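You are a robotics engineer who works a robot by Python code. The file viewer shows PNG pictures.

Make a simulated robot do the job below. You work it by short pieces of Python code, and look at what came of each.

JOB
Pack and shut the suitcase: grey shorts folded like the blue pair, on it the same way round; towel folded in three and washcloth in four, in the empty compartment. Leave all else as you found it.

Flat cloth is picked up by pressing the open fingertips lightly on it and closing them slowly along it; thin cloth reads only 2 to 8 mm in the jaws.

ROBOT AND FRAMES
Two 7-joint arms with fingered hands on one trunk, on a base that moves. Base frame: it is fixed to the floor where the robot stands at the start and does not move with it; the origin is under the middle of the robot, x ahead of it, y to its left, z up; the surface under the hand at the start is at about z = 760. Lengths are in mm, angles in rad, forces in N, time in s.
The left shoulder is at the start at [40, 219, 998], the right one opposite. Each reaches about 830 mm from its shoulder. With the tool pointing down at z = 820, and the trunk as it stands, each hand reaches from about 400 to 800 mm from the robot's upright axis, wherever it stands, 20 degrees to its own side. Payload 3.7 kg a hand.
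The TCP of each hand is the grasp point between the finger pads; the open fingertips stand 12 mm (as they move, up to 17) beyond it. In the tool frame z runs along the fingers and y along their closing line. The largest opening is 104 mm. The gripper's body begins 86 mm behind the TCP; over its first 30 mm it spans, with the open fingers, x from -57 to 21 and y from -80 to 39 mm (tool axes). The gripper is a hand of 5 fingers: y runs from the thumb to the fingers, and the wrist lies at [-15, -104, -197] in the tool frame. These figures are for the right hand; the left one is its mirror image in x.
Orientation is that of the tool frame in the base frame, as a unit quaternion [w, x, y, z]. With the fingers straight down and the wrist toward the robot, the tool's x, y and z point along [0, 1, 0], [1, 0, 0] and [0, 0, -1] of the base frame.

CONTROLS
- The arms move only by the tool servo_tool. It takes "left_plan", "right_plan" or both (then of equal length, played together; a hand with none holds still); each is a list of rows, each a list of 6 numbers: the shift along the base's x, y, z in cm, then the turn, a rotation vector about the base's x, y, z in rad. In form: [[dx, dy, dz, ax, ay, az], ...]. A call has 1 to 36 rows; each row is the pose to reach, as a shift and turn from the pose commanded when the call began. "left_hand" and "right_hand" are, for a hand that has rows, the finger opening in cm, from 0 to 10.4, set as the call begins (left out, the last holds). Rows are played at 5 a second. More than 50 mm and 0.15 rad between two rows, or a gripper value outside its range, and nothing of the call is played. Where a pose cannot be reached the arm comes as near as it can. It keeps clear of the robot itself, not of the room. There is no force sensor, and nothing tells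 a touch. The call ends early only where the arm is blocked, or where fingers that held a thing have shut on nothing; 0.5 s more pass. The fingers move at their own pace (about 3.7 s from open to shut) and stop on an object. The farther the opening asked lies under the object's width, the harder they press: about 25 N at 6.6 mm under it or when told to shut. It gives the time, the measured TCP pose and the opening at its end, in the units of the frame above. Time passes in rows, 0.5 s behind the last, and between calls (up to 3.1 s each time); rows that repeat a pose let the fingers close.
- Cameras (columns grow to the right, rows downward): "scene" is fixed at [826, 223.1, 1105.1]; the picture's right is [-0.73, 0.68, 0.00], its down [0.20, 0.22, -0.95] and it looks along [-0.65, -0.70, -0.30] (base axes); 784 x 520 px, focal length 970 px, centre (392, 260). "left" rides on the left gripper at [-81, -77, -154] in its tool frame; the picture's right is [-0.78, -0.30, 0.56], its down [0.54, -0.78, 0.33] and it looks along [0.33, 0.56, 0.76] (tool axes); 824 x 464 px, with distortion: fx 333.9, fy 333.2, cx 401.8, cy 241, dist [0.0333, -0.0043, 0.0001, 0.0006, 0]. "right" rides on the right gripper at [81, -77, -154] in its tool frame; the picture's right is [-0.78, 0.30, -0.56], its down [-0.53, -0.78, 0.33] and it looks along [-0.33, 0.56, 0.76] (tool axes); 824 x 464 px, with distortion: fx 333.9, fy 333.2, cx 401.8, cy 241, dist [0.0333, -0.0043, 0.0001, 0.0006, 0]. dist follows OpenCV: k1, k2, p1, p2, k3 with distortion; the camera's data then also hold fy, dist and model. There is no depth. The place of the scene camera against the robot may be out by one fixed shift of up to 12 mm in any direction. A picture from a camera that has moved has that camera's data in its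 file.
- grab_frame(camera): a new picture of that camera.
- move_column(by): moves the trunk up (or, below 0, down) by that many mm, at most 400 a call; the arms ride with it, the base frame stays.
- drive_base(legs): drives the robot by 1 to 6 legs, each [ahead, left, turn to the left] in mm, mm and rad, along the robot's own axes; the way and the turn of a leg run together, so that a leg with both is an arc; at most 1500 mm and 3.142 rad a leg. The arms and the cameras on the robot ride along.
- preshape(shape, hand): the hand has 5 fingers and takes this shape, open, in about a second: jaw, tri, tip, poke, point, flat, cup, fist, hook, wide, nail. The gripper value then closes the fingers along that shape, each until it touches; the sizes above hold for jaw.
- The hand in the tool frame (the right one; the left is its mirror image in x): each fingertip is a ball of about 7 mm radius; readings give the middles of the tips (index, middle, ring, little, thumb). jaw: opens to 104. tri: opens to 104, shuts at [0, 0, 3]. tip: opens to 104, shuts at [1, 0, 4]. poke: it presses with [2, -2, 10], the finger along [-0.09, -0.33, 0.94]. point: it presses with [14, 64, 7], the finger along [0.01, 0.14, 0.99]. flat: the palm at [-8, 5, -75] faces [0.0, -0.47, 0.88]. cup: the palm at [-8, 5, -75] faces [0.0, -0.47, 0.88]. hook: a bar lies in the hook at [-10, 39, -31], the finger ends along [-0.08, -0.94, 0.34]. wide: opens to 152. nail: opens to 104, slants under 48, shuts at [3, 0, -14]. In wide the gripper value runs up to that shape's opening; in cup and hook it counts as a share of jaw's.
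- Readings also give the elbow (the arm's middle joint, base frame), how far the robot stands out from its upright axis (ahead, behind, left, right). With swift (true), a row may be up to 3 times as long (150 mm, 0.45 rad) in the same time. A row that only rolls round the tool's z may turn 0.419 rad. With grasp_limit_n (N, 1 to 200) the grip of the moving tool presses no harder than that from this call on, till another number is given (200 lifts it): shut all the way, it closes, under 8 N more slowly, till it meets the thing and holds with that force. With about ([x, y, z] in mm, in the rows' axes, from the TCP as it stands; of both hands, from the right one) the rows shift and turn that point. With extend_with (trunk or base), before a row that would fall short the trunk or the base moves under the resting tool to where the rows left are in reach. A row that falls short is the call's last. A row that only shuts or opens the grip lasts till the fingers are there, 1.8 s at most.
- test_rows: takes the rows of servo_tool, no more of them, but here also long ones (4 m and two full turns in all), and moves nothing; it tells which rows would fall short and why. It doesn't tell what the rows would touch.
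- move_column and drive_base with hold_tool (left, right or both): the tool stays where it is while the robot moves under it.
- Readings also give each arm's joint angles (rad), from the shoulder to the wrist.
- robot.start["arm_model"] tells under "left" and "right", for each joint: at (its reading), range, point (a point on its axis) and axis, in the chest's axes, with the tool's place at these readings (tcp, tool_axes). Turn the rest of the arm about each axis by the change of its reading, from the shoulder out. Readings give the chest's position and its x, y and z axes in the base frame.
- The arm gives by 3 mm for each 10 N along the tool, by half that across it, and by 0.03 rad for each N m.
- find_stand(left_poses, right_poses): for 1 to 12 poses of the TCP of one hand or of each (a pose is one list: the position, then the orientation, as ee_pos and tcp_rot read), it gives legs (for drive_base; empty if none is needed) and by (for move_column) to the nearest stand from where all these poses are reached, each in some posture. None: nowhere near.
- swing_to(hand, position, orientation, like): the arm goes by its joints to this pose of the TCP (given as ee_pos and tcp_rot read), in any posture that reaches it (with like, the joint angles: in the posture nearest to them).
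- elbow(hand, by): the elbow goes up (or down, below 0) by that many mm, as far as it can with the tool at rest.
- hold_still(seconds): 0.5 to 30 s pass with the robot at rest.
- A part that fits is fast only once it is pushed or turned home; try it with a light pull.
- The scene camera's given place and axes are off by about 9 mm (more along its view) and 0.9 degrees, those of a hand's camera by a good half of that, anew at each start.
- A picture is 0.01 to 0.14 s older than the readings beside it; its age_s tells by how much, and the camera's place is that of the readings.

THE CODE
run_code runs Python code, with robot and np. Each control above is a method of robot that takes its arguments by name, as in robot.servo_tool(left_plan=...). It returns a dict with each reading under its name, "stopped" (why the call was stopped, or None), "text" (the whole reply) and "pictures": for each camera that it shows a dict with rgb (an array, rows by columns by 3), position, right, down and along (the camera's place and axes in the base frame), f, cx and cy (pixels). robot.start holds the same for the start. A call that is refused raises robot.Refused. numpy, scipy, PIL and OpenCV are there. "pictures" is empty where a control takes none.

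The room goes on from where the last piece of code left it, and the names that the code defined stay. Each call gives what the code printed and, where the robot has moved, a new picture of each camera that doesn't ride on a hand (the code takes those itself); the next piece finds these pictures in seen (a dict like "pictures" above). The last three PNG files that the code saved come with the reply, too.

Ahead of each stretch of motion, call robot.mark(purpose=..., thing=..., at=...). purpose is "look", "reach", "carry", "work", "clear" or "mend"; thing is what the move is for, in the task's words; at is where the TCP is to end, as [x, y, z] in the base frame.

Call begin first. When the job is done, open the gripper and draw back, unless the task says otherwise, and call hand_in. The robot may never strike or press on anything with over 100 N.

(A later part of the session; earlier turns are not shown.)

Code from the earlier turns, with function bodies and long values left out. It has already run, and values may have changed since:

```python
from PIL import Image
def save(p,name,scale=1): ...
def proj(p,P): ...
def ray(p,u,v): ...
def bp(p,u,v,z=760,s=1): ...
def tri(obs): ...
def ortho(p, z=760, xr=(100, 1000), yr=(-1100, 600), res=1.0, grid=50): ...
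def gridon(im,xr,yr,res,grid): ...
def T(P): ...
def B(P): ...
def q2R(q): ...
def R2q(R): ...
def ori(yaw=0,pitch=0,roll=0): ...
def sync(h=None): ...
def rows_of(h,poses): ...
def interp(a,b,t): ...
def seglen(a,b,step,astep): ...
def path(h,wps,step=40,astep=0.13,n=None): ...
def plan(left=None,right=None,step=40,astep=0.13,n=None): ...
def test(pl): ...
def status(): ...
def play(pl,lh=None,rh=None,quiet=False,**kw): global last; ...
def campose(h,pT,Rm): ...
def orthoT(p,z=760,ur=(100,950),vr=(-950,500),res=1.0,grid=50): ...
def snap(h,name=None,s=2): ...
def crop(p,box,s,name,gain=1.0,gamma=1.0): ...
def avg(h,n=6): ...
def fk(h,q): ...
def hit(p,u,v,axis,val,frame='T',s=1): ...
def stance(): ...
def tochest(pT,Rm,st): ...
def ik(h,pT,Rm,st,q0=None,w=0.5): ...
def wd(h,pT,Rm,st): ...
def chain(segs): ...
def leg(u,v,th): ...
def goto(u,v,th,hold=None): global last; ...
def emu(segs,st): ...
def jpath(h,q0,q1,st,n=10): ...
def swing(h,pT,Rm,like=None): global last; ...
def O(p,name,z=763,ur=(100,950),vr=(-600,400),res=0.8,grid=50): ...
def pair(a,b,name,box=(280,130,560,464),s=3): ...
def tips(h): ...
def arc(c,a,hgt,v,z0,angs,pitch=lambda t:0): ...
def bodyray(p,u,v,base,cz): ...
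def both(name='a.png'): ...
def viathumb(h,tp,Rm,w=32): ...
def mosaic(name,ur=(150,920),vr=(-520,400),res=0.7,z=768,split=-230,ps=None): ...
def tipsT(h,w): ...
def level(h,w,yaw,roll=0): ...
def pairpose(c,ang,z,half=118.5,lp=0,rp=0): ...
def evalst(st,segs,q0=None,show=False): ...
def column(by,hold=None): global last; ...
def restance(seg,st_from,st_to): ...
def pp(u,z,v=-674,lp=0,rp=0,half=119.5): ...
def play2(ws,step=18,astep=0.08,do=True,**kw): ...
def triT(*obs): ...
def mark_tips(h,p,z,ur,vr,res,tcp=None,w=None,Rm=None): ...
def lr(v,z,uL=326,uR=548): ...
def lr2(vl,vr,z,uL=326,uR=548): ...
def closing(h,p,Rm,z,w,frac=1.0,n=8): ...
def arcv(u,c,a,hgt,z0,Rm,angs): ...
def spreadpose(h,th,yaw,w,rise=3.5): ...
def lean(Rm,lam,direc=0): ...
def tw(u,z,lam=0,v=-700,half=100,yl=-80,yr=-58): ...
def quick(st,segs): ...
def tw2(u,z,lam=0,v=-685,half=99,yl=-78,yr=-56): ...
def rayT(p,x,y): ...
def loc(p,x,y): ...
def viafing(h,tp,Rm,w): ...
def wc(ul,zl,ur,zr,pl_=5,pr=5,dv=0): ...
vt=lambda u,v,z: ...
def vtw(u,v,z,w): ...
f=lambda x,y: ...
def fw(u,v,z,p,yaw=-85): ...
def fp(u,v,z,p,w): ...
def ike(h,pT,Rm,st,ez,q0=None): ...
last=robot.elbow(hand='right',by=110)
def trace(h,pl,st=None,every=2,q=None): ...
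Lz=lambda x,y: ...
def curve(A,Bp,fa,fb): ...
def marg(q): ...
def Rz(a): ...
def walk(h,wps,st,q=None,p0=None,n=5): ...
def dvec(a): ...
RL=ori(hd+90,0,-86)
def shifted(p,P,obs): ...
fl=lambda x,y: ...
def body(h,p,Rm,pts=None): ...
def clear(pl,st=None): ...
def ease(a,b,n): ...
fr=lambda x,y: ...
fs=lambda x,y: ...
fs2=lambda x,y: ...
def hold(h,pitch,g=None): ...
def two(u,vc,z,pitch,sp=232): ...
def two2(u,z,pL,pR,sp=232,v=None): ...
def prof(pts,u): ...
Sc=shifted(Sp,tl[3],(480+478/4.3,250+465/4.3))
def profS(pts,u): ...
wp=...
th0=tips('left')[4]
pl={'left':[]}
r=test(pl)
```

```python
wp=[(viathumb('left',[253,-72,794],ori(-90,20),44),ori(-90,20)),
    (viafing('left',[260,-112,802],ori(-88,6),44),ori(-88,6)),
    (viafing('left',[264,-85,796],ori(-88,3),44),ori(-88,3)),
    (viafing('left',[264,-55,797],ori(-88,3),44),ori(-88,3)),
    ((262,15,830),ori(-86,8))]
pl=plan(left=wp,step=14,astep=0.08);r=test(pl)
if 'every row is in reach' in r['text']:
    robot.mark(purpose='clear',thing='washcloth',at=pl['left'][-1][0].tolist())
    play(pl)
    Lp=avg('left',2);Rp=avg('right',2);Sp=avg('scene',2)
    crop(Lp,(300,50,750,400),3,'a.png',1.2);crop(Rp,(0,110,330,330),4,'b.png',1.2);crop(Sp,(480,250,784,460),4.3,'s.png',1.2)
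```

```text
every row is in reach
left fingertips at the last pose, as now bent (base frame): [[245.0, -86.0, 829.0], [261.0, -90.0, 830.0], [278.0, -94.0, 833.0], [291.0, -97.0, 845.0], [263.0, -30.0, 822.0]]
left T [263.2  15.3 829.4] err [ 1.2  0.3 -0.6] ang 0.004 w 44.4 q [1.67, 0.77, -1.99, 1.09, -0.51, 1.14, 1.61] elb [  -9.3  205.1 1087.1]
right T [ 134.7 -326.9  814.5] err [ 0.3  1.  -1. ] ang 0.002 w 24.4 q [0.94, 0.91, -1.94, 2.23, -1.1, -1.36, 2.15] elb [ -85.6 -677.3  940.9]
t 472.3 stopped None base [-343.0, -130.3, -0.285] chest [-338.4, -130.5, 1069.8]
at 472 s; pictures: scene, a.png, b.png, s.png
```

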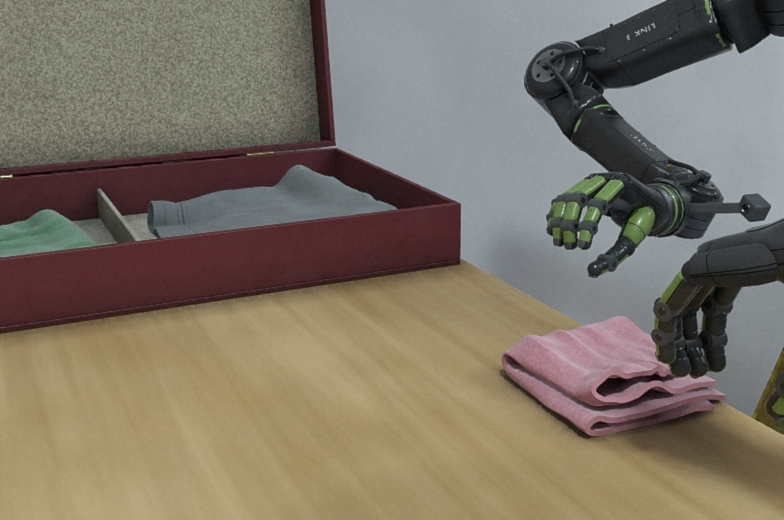

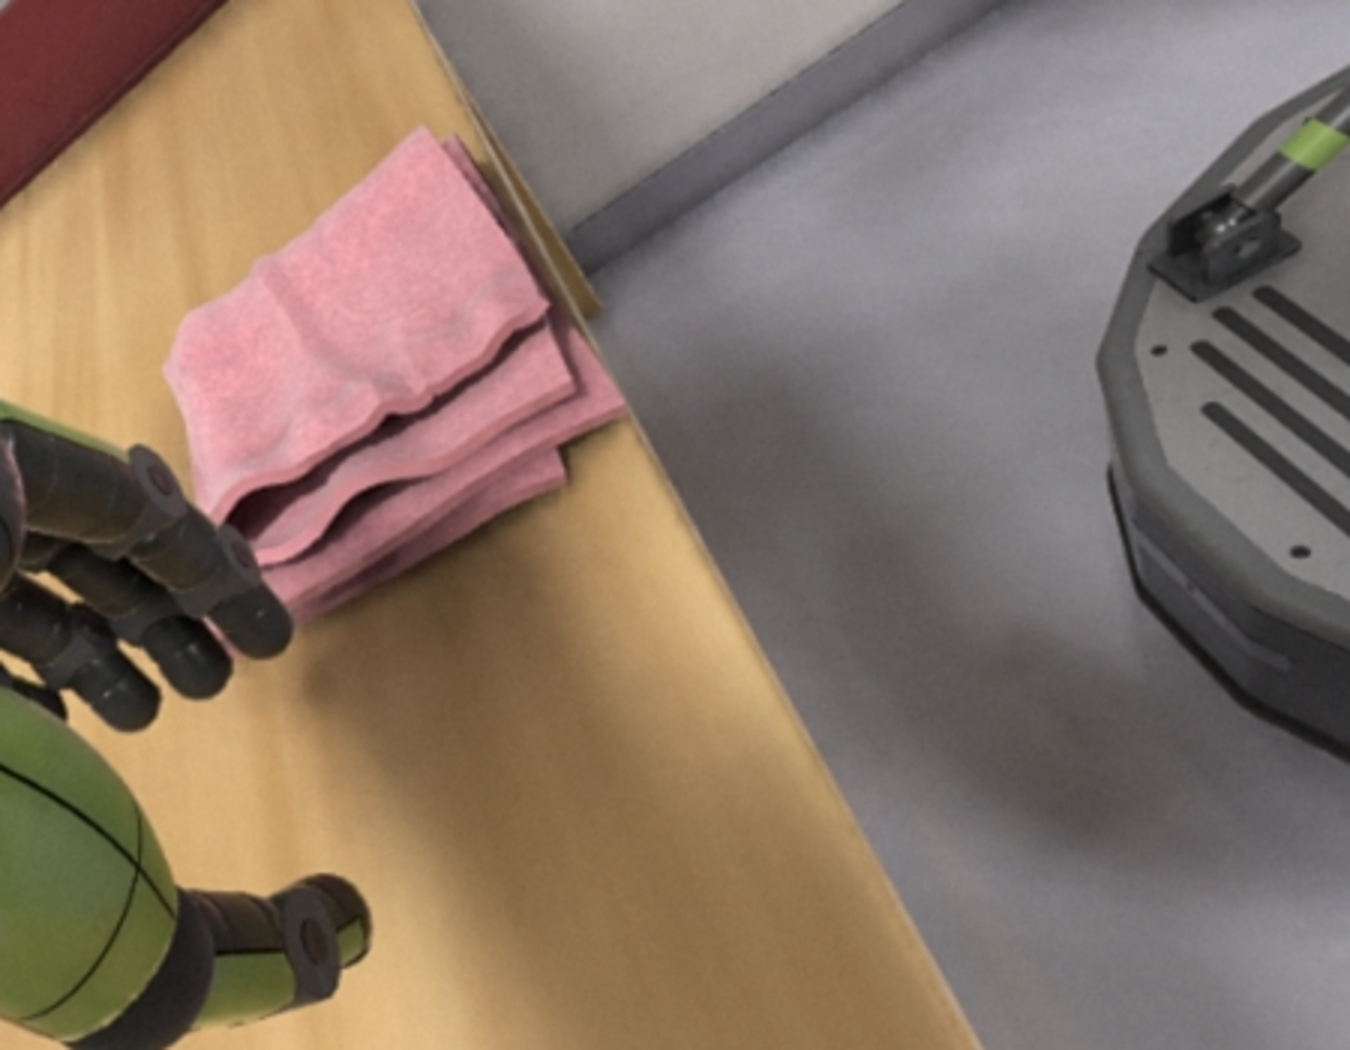

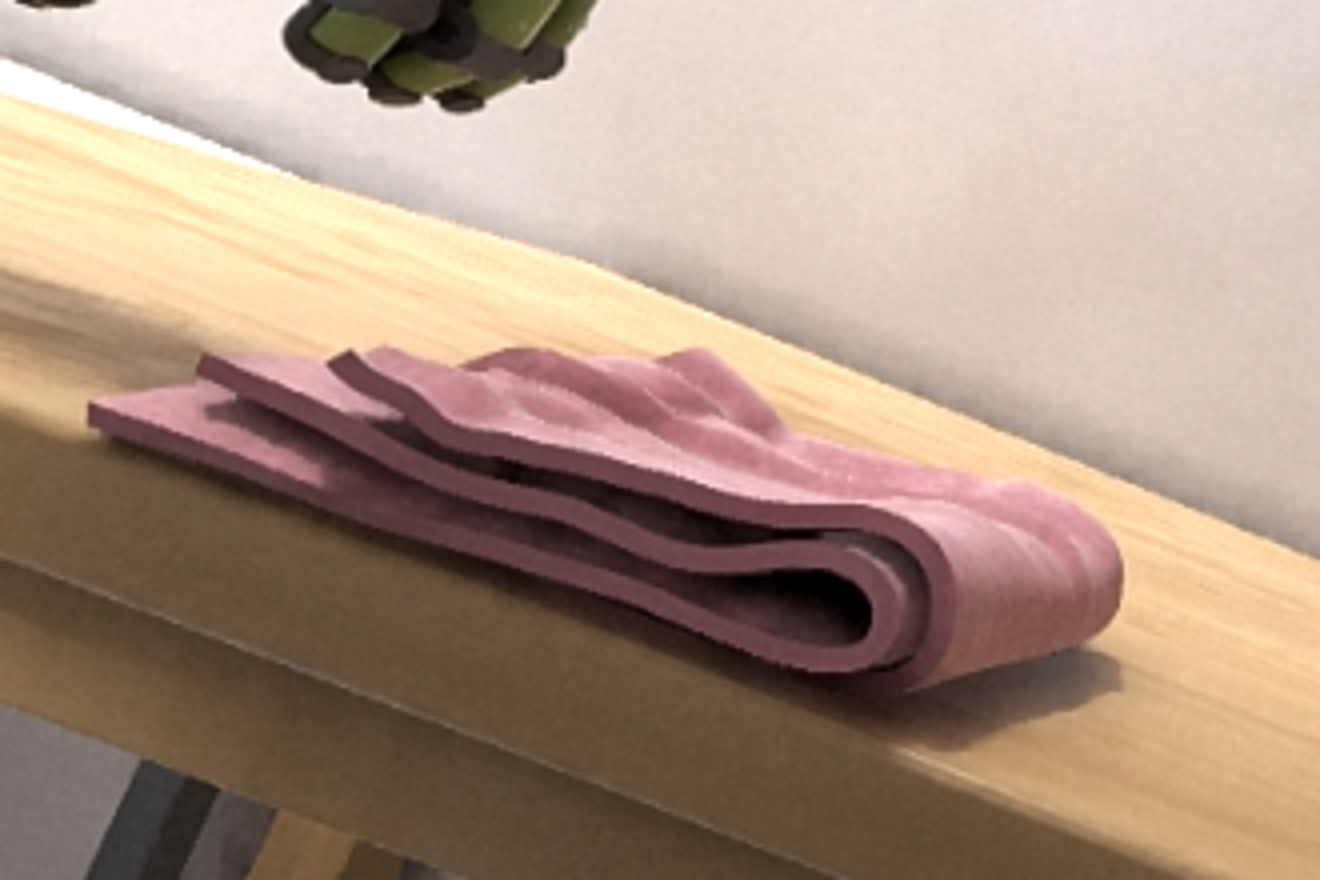

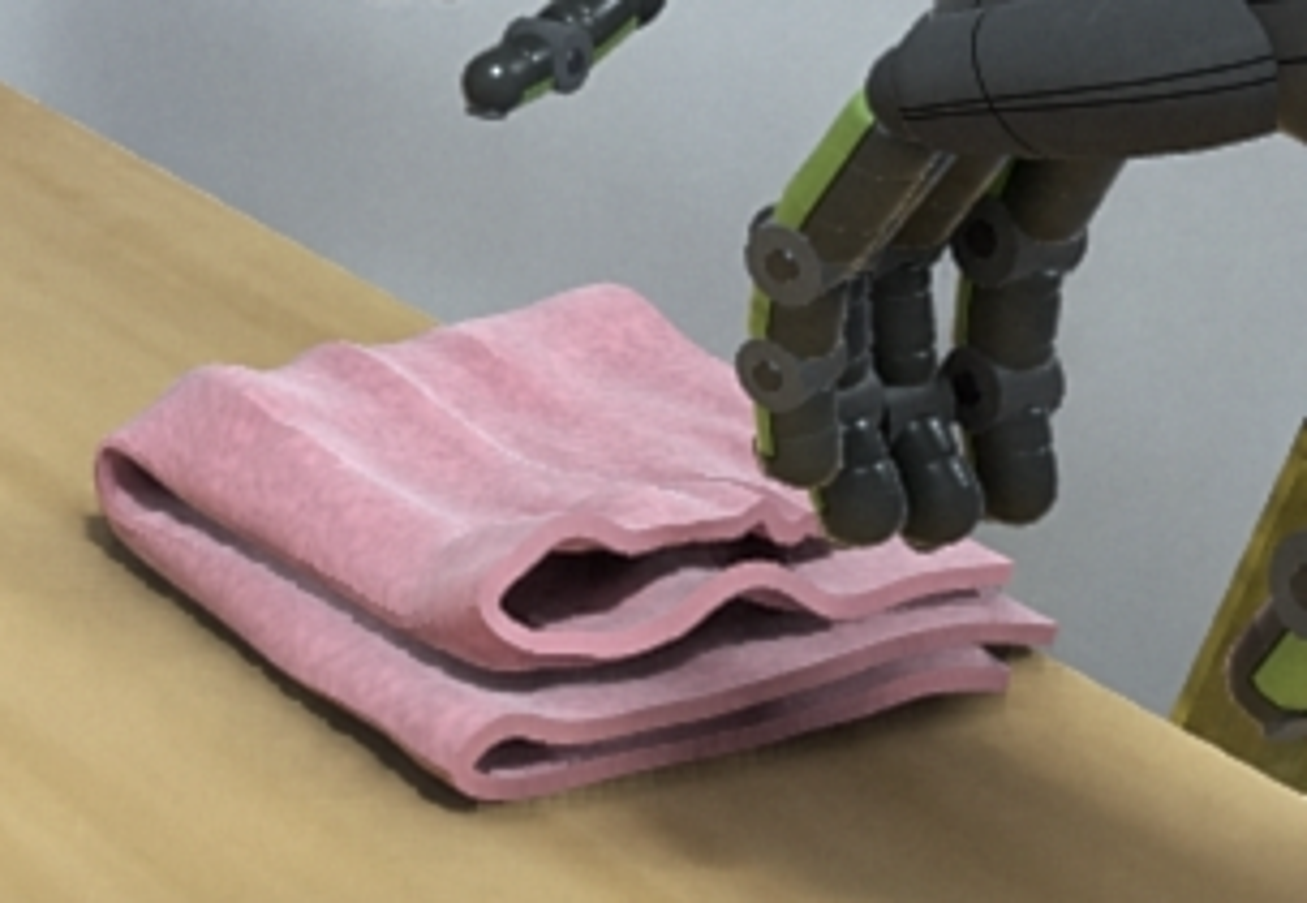

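```python
Lp=avg('left',4);Rp=avg('right',4)
Lc=dict(Lp);Lc['position']=np.array(Lp['position'])+q2R(last['left_tcp_rot'])@(RL.T@B([3,-1.8,5.1]))
fl=lambda x,y:(Lc,300+x/3,50+y/3);fr=lambda x,y:(Rp,x/4,110+y/4);fs=lambda x,y:(Sc,480+x/4.3,250+y/4.3)
for nm,o in dict(L1=(fl(550,305),fr(340,357)),L2=(fl(577,390),fr(200,365)),L3=(fl(626,408),fr(90,410))).items(): print(nm,triT(*o))
print('L4',triT(fl(567,483),fs(1005,680)),'L3',triT(fl(626,408),fs(1055,633)),'L2',triT(fl(577,390),fs(1010,570)))
print('fold near',hit(Lc,300+422/3,50+128/3,2,790).round(),'fold far',hit(Lc,300+165/3,50+372/3,2,780).round())
Image.fromarray(orthoT(Lc,780,(150,350),(-240,-30),0.2,20)).save('o.png')
```

```text
L1 (array([ 188. , -105.2,  787. ]), [array([-6.8, -2.7]), array([-11.3,   2.5])])
L2 (array([192.7, -82.5, 776.8]), [array([-6.3, -2.1]), array([-10.7,   1.7])])
L3 (array([185.1, -77.5, 765.9]), [array([-5.9, -1.6]), array([-10.7,   1.4])])
L4 (array([203.7, -64.9, 761.9]), [array([-0.1, -0.1]), array([0.1, 0.1])]) L3 (array([182. , -75.1, 762.8]), [array([0.5, 0.4]), array([-0.3, -0.5])]) L2 (array([189.7, -79.6, 774.6]), [array([-0.3, -0.3]), array([0.3, 0.4])])
fold near [ 193. -200.  790.] fold far [ 315. -194.  780.]
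at 472 s; pictures: o.png
```

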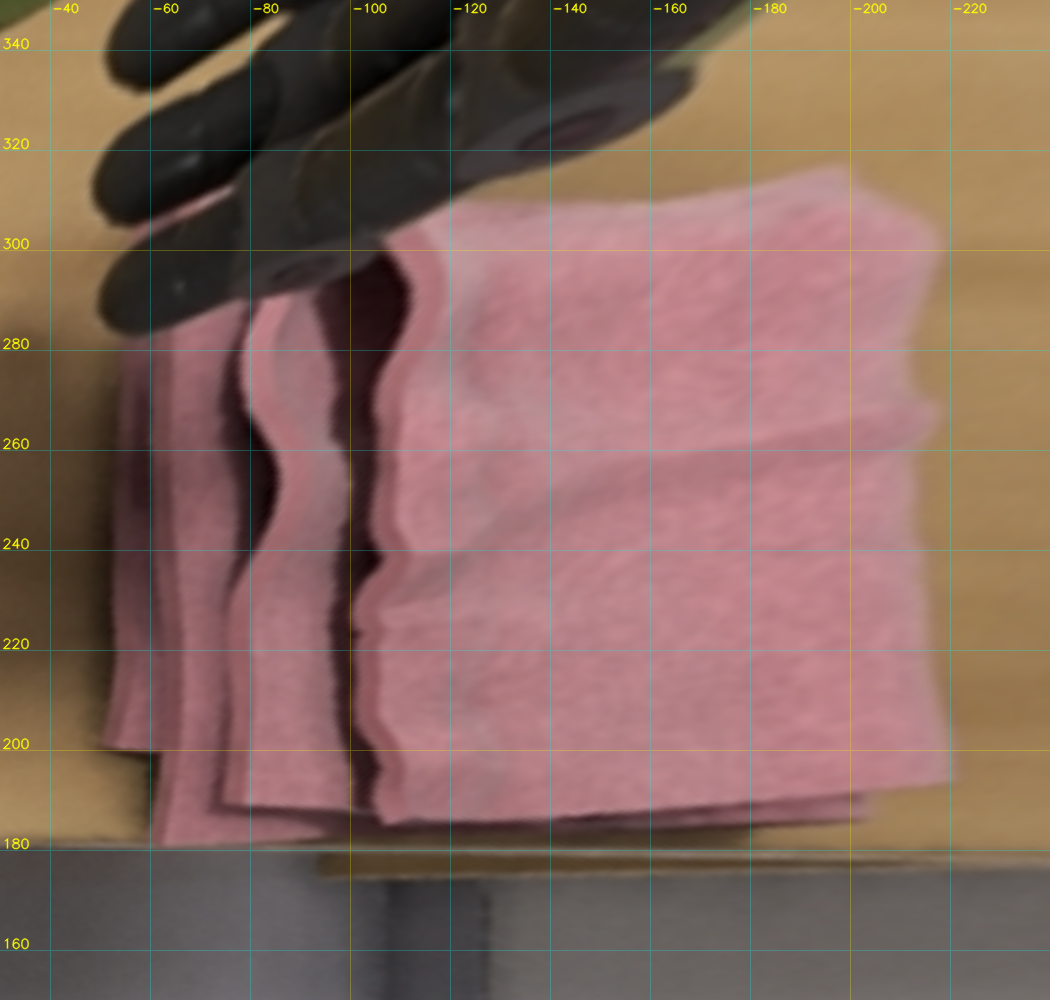

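```python
YW=10;W=76;D=W+15
def fpose(u,z,pit,w=W,v=-140): 
    Rm=ori(YW,pit);return (np.array(viafing('right',[u,v,z],Rm,w)),Rm)
def thumb_of(p,Rm,w): return p+T(Rm@np.array([0,-(w/2+7.5),3]))
def pit_for(uf,ut,D_): return np.degrees(np.arccos((uf-ut)/np.cos(np.radians(YW))/D_))
segs=[]
for uf,z,ut in ((238,812,158),(238,788,163),(215,788,163),(188,788,163)):
    p,Rm=fpose(uf,z,pit_for(uf,ut,D));segs.append(dict(right=(p,Rm)));print(round(pit_for(uf,ut,D)),p.round(),thumb_of(p,Rm,W).round())
evalst(stance(),segs,show=True)
pl=plan(right=[((150,-230,825),ori(8,42,6))]+[s['right'] for s in segs],step=25,astep=0.11);clear(pl);test(pl)
```

```text
27 [ 196. -147.  795.] [ 158. -154.  771.]
33 [ 199. -147.  766.] [ 163. -153.  739.]
55 [ 186. -145.  753.] [ 163. -149.  714.]
74 [ 172. -143.  745.] [ 163. -144.  701.]
right [1.14, 0.21, -1.64, 1.87, 0.01, -1.49, 1.56] e 0.0 elb [  30.1 -486.7  939.5] wd 397
right [1.08, 0.21, -1.73, 1.81, -0.2, -1.46, 1.66] e 0.0 elb [  20.3 -485.4  919.5] wd 410
right [0.98, 0.16, -1.94, 1.68, -0.7, -1.58, 1.9] e 0.0 elb [   3.3 -470.   888.7] wd 438
right [0.88, 0.05, -2.09, 1.4, -1.02, -1.75, 2.09] e 0.0 elb [ -15.4 -438.9  862.2] wd 492
0 gap 299 tcp dist 342 L (np.float64(0.57), 0, [-10, 205, 1085]) R (np.float64(0.26), 0, [-70, -657, 935])
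2 gap 252 tcp dist 295 L (np.float64(0.57), 0, [-10, 205, 1085]) R (np.float64(0.25), 0, [-29, -605, 924])
4 gap 203 tcp dist 249 L (np.float64(0.57), 0, [-10, 205, 1085]) R (np.float64(0.35), 0, [0, -554, 922])
6 gap 152 tcp dist 204 L (np.float64(0.57), 0, [-10, 205, 1085]) R (np.float64(0.47), 0, [18, -513, 927])
8 gap 129 tcp dist 183 L (np.float64(0.57), 0, [-10, 205, 1085]) R (np.float64(0.54), 0, [19, -487, 918])
10 gap 142 tcp dist 189 L (np.float64(0.57), 0, [-10, 205, 1085]) R (np.float64(0.52), 0, [7, -483, 897])
12 gap 156 tcp dist 193 L (np.float64(0.57), 0, [-10, 205, 1085]) R (np.float64(0.45), 0, [-4, -473, 879])
14 gap 170 tcp dist 198 L (np.float64(0.57), 0, [-10, 205, 1085]) R (np.float64(0.35), 0, [-16, -456, 862])
15 gap 173 tcp dist 200 L (np.float64(0.57), 0, [-10, 205, 1085]) R (np.float64(0.3), 0, [-23, -445, 854])
every row is in reach
right fingertips at the last pose, as now bent (base frame): [[136.0, -180.0, 761.0], [134.0, -197.0, 761.0], [129.0, -212.0, 762.0], [116.0, -227.0, 767.0], [123.0, -184.0, 725.0]]
at 472 s; pictures: scene
```

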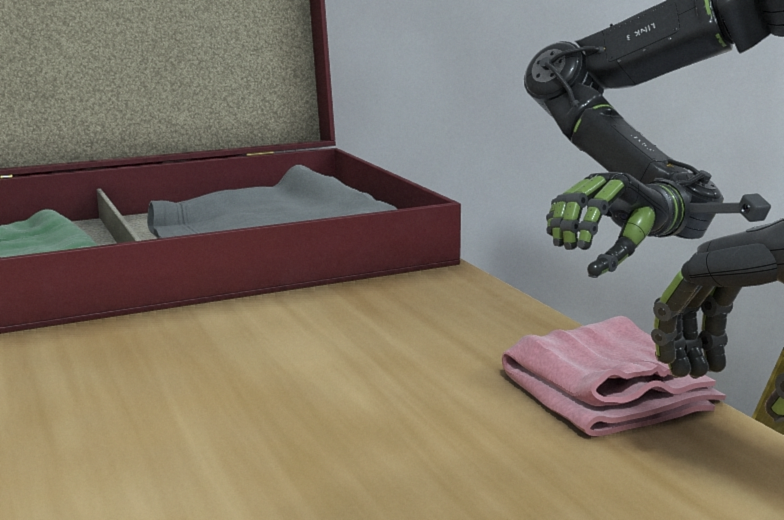

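```python
robot.mark(purpose='reach',thing='washcloth',at=B(segs[1]['right'][0]).tolist())
pl=plan(right=[((158,-235,828),ori(8,42,6)),((184,-165,808),ori(YW,29,0)),segs[0]['right']],step=19,astep=0.09)
print(len(pl['right']));play(pl,rh=W)
Lp=avg('left',3);Rp=avg('right',3);Sp=avg('scene',2)
crop(Lp,(330,20,650,290),4,'a.png',1.3);save(Rp,'b.png',1.6);print(tips('right').round())
```

```text
11
left T [263.2  15.8 829. ] err [ 1.2  0.8 -1. ] ang 0.004 w 44.4 q [1.67, 0.77, -1.99, 1.1, -0.52, 1.13, 1.61] elb [  -9.6  206.4 1088. ]
right T [ 196.7 -146.9  793.7] err [ 0.2  0.4 -0.9] ang 0.002 w 74.8 q [1.1, 0.22, -1.61, 1.88, -0.02, -1.51, 1.53] elb [  29.8 -488.2  929. ]
t 475.6 stopped None base [-343.0, -130.3, -0.285] chest [-337.2, -129.6, 1070.6]
[[ 236. -134.  811.]
 [ 240. -150.  811.]
 [ 241. -168.  815.]
 [ 238. -182.  826.]
 [ 157. -154.  770.]]
at 476 s; pictures: scene, a.png, b.png
```

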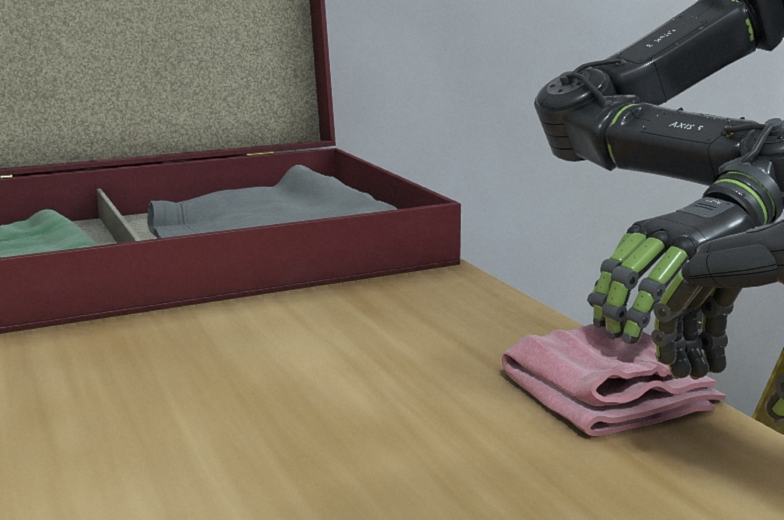

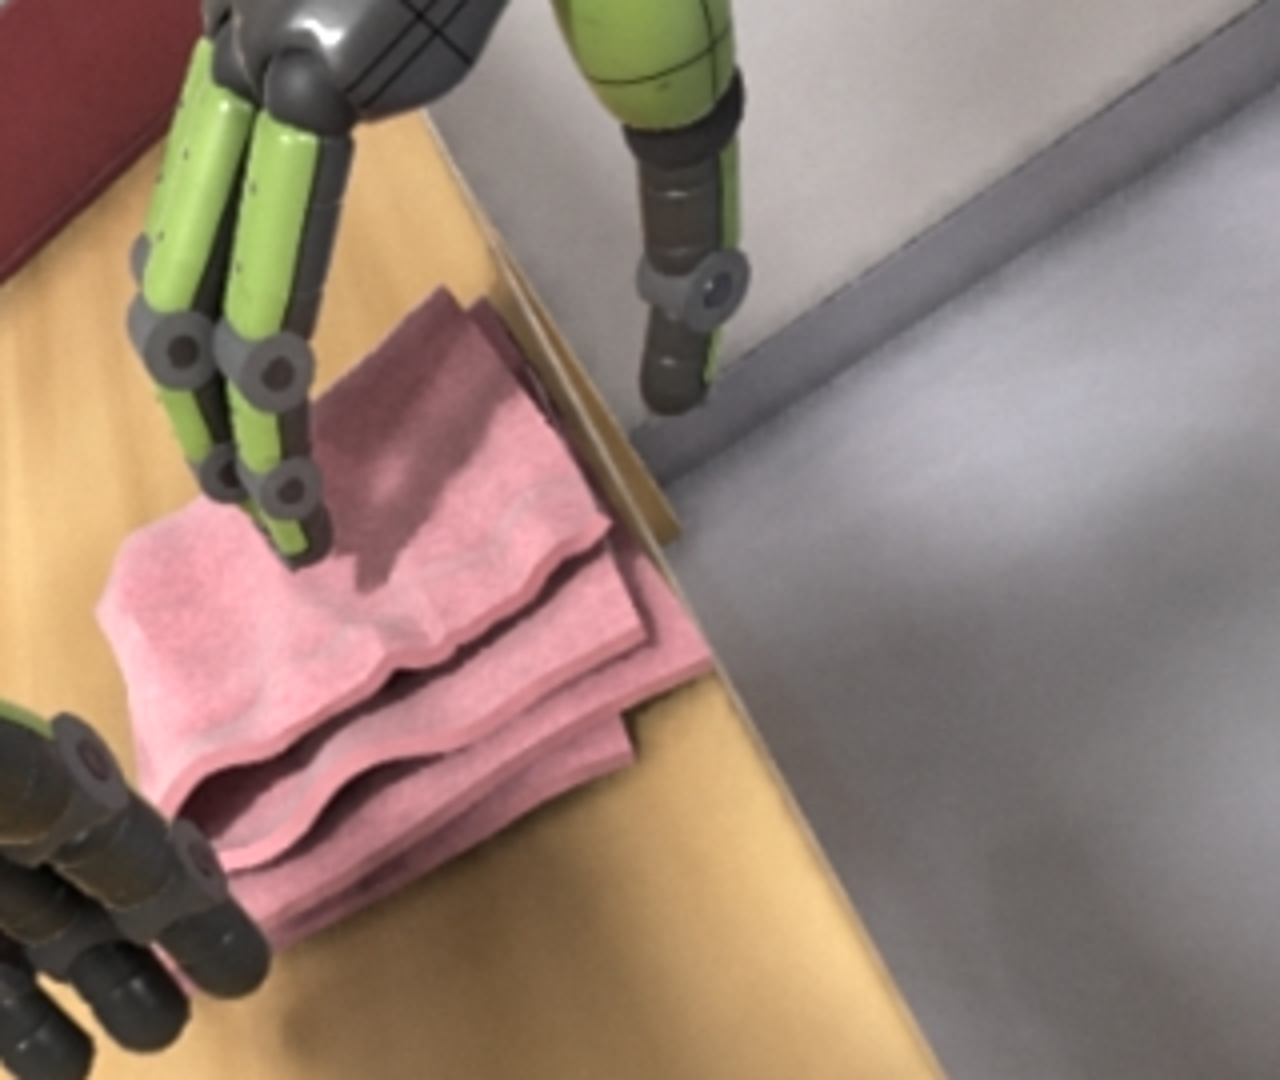

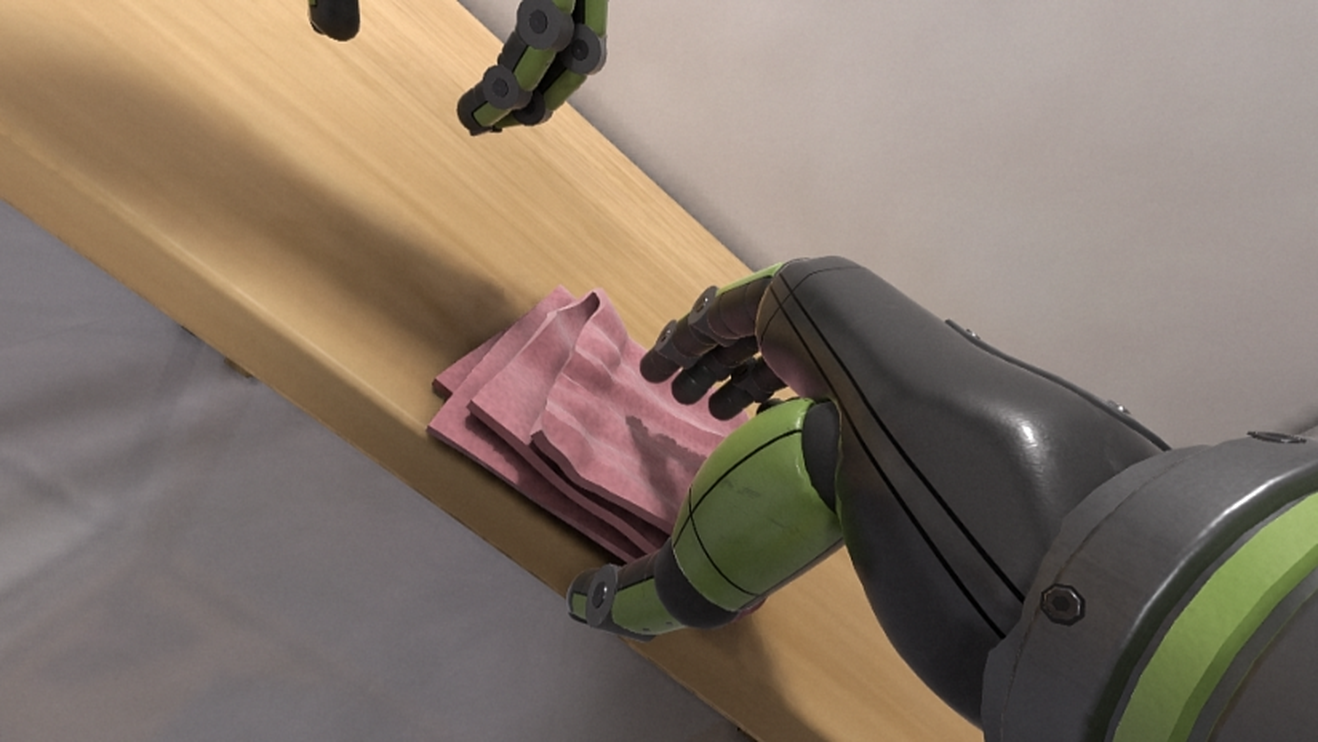

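```python
Lc=dict(Lp);Lc['position']=np.array(Lp['position'])+q2R(last['left_tcp_rot'])@(RL.T@B([3,-1.8,5.1]))
print(T(Lc['position']))
print('thumb',hit(Lc,330+672/4,20+385/4,1,-154).round(1),'index',hit(Lc,330+300/4,20+532/4,1,-134).round(1))
print('edge',[hit(Lc,330+x/4,20+y/4,2,757).round(1) for x,y in((600,458),(730,675),(940,1070))])
tr=tips('right');print(((proj(Sp,B(tr))-[480,250])*4.3).round().tolist())
crop(Sp,(480,250,784,460),4.3,'s.png',1.2)
print('thumb tri',triT((Lc,330+300/4,20+532/4),(Sc,632,334)))
```

```text
[171.1 107.4 968.5]
thumb [ 161.3 -154.   762. ] index [ 240.3 -134.   803.3]
edge [array([ 182.1, -153.5,  757. ]), array([181. , -75.5, 757. ]), array([183.2,  15. , 757. ])]
[[589.0, 362.0], [518.0, 337.0], [457.0, 291.0], [429.0, 210.0], [816.0, 453.0]]
thumb tri (array([ 238.1, -126.3,  808.6]), [array([-0.1, -0.1]), array([0.1, 0.1])])
at 476 s; pictures: s.png
```

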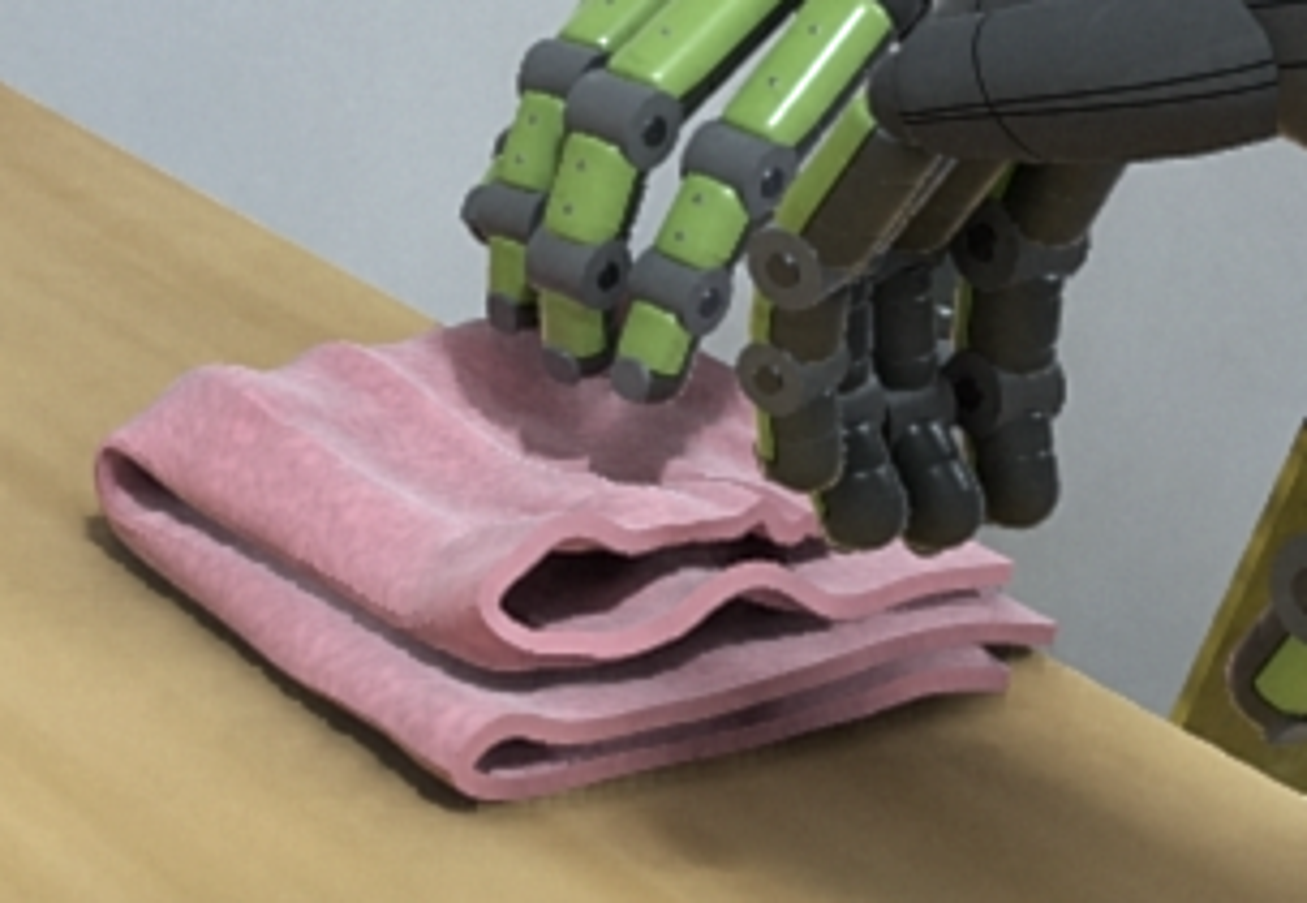

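```python
UT=162
ps=[fpose(238,z,pit_for(238,UT,D)) for z in (800,790,783,779)]
play({'right':[(B(p),Rm) for p,Rm in ps]});print(tips('right').round(1))
```

```text
left T [263.   15.8 829.2] err [ 1.   0.8 -0.8] ang 0.004 w 44.4 q [1.67, 0.76, -1.99, 1.09, -0.52, 1.13, 1.61] elb [  -9.3  205.3 1087. ]
right T [ 199.  -146.7  759.3] err [0.8 0.3 1.4] ang 0.011 w 75.1 q [1.02, 0.22, -1.69, 1.81, -0.23, -1.46, 1.62] elb [  15.8 -487.7  904.9]
t 476.9 stopped None base [-343.0, -130.3, -0.285] chest [-337.9, -129.5, 1070.8]
[[ 237.5 -133.5  781.3]
 [ 241.8 -150.2  780.7]
 [ 241.3 -168.1  784.1]
 [ 236.6 -182.8  795.1]
 [ 162.2 -153.   731.2]]
at 477 s; pictures: scene
```

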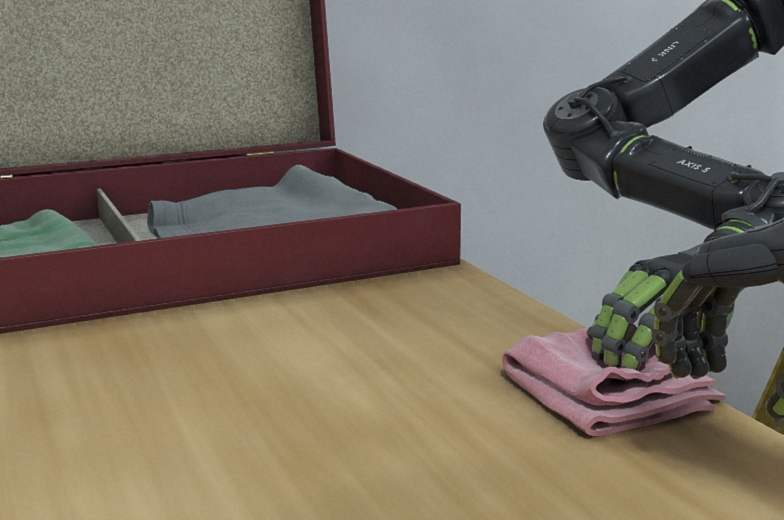

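```python
robot.mark(purpose='work',thing='washcloth',at=B(fpose(187,779.5,75)[0]).tolist())
ps=[fpose(u_,779.3,min(74,pit_for(u_,UT,D))) for u_ in np.linspace(238,187,10)[1:]]
pl={'right':[(B(p),Rm) for p,Rm in ps]};r=test(pl)
if 'every row is in reach' in r['text']:
    play(pl);print(tips('right').round(1))
    Lp=avg('left',2);Rp=avg('right',2);Sp=avg('scene',2)
    crop(Lp,(330,20,650,290),4,'a.png',1.3);crop(Rp,(200,130,620,420),3.2,'b.png',1.3);crop(Sp,(480,250,784,460),4.3,'s.png',1.2)
```

```text
every row is in reach
right fingertips at the last pose, as now bent (base frame): [[143.0, -180.0, 779.0], [141.0, -197.0, 779.0], [135.0, -214.0, 780.0], [121.0, -226.0, 783.0], [116.0, -183.0, 691.0]]
left T [263.   15.8 829.1] err [ 1.   0.8 -0.9] ang 0.004 w 44.4 q [1.67, 0.76, -1.99, 1.09, -0.52, 1.13, 1.62] elb [  -9.3  205.3 1087. ]
right T [ 172.1 -142.7  737.1] err [0.9 0.1 0.5] ang 0.002 w 74.5 q [0.76, 0.1, -1.94, 1.39, -1.18, -1.64, 2.03] elb [ -36.7 -453.   834.9]
t 479.2 stopped None base [-343.0, -130.3, -0.285] chest [-338.0, -129.4, 1069.2]
[[ 187.2 -133.8  778.7]
 [ 190.  -150.2  779.8]
 [ 188.9 -167.5  780.2]
 [ 179.3 -183.4  785.5]
 [ 162.7 -144.4  691.4]]
at 479 s; pictures: scene, a.png, b.png, s.png
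```

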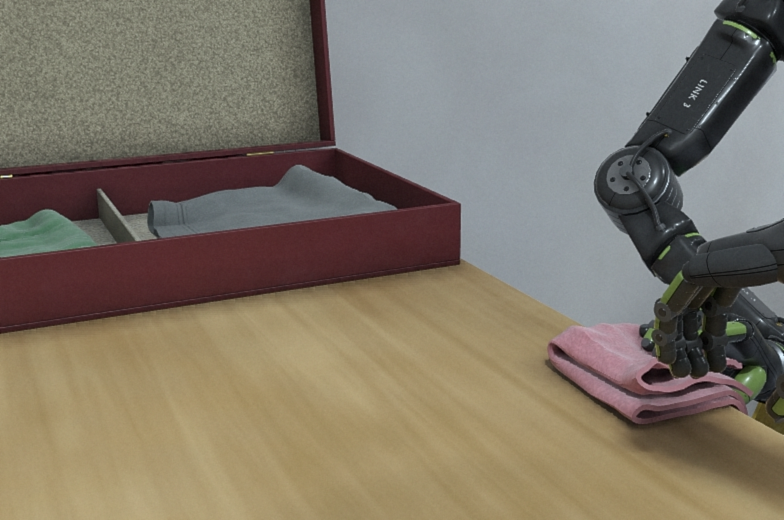

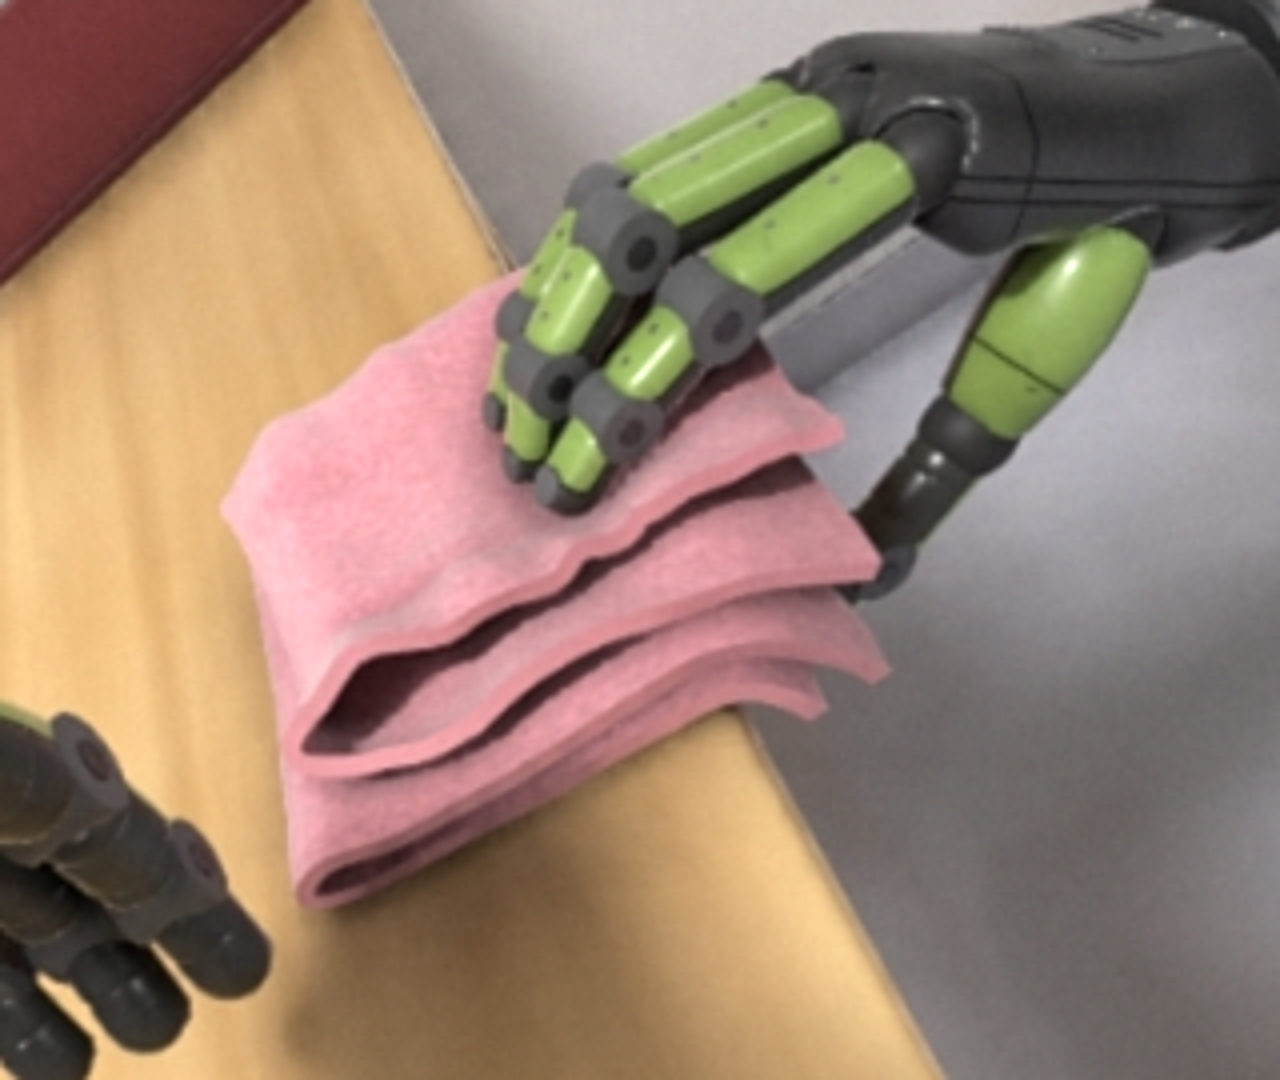

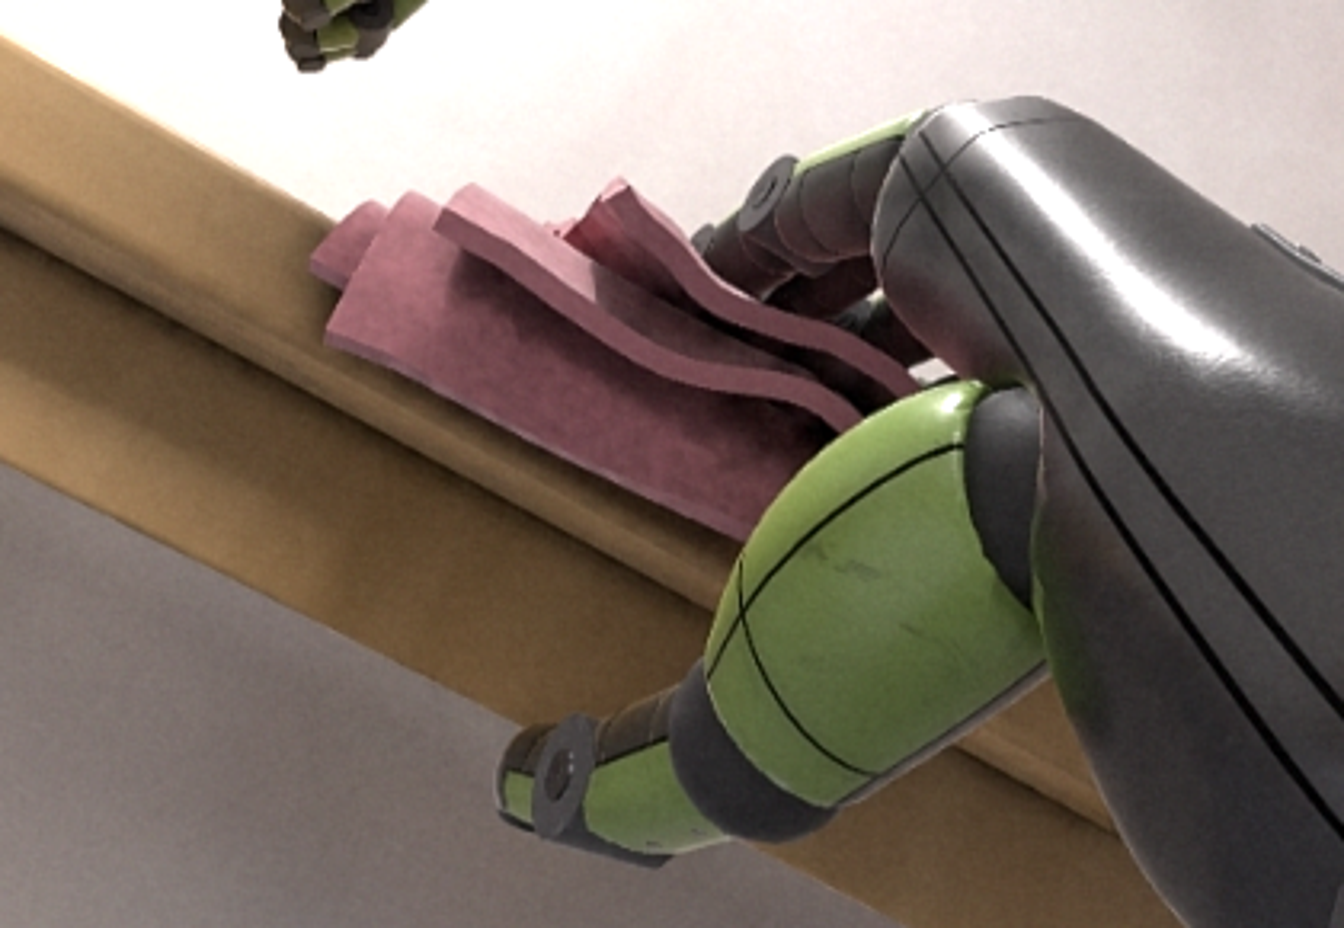

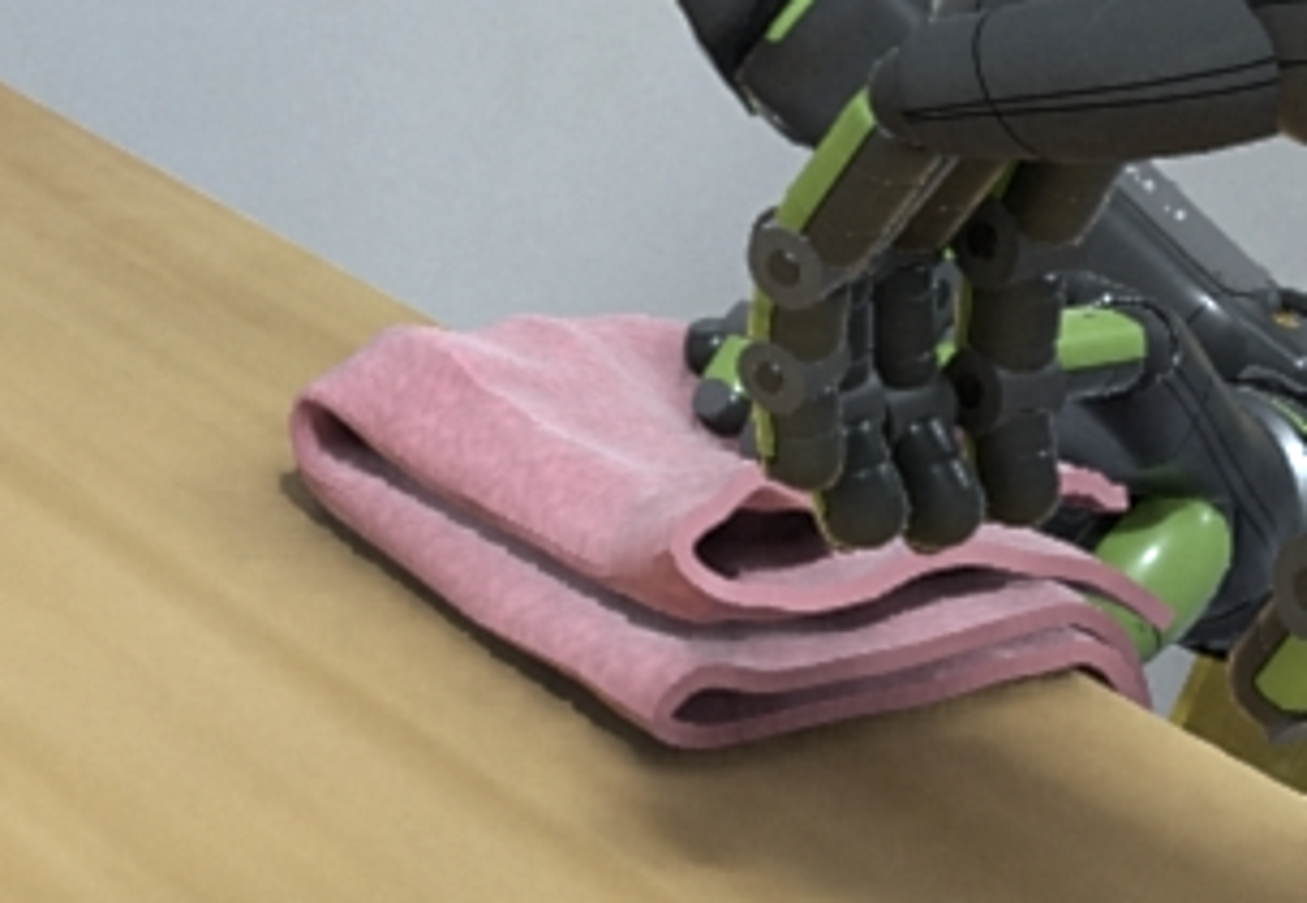

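```python
rows=[];w=74.5
while w>21:
    w=max(20,w-5.6);Dd=w+15;uf=187-4*(74.5-w)/54.5;zf=min(784,779.5+(74.5-w)*0.2)
    pit=min(76,pit_for(uf,166,Dd));p,Rm=fpose(uf,zf,pit,w=w);rows.append((B(p),Rm));print(round(w),round(pit),thumb_of(p,Rm,w).round(1))
pl={'right':rows};r=test(pl)
if 'every row is in reach' in r['text']:
    play(pl,rh=20,grasp_limit_n=10);print(tips('right').round(1))
    Lp=avg('left',2);Rp=avg('right',2);Sp=avg('scene',2)
    crop(Lp,(330,20,650,290),4,'a.png',1.3);crop(Rp,(200,130,620,420),3.2,'b.png',1.5)
```

```text
69 76 [ 165.5 -143.7  699.5]
63 75 [ 165.5 -143.6  706.3]
58 74 [ 165.5 -143.6  713.1]
52 73 [ 165.5 -143.5  720. ]
46 72 [ 165.5 -143.4  725.7]
41 70 [ 165.5 -143.3  731.5]
35 69 [ 165.5 -143.3  737.4]
30 66 [ 165.5 -143.2  743.3]
24 63 [ 165.6 -143.1  749.3]
20 60 [ 165.6 -143.1  753.8]
every row is in reach
right fingertips at the last pose, as now bent (base frame): [[152.0, -181.0, 807.0], [150.0, -197.0, 807.0], [146.0, -213.0, 810.0], [133.0, -227.0, 816.0], [106.0, -182.0, 728.0]]
left T [263.2  15.8 829. ] err [ 1.2  0.8 -1. ] ang 0.004 w 44.4 q [1.67, 0.77, -1.99, 1.09, -0.52, 1.13, 1.62] elb [  -9.3  205.3 1087. ]
right T [ 172.2 -142.1  768.9] err [ 0.7 -0.1 -1.6] ang 0.005 w 22.3 q [0.84, 0.18, -1.84, 1.7, -0.93, -1.57, 1.8] elb [ -20.1 -478.3  855. ]
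t 481.9 stopped None base [-343.0, -130.3, -0.285] chest [-337.7, -129.5, 1069.5]
[[ 183.  -134.1  785.4]
 [ 186.9 -150.   782.7]
 [ 189.7 -166.6  791.3]
 [ 179.1 -183.5  792.4]
 [ 168.5 -141.6  763.2]]
at 482 s; pictures: scene, a.png, b.png
```

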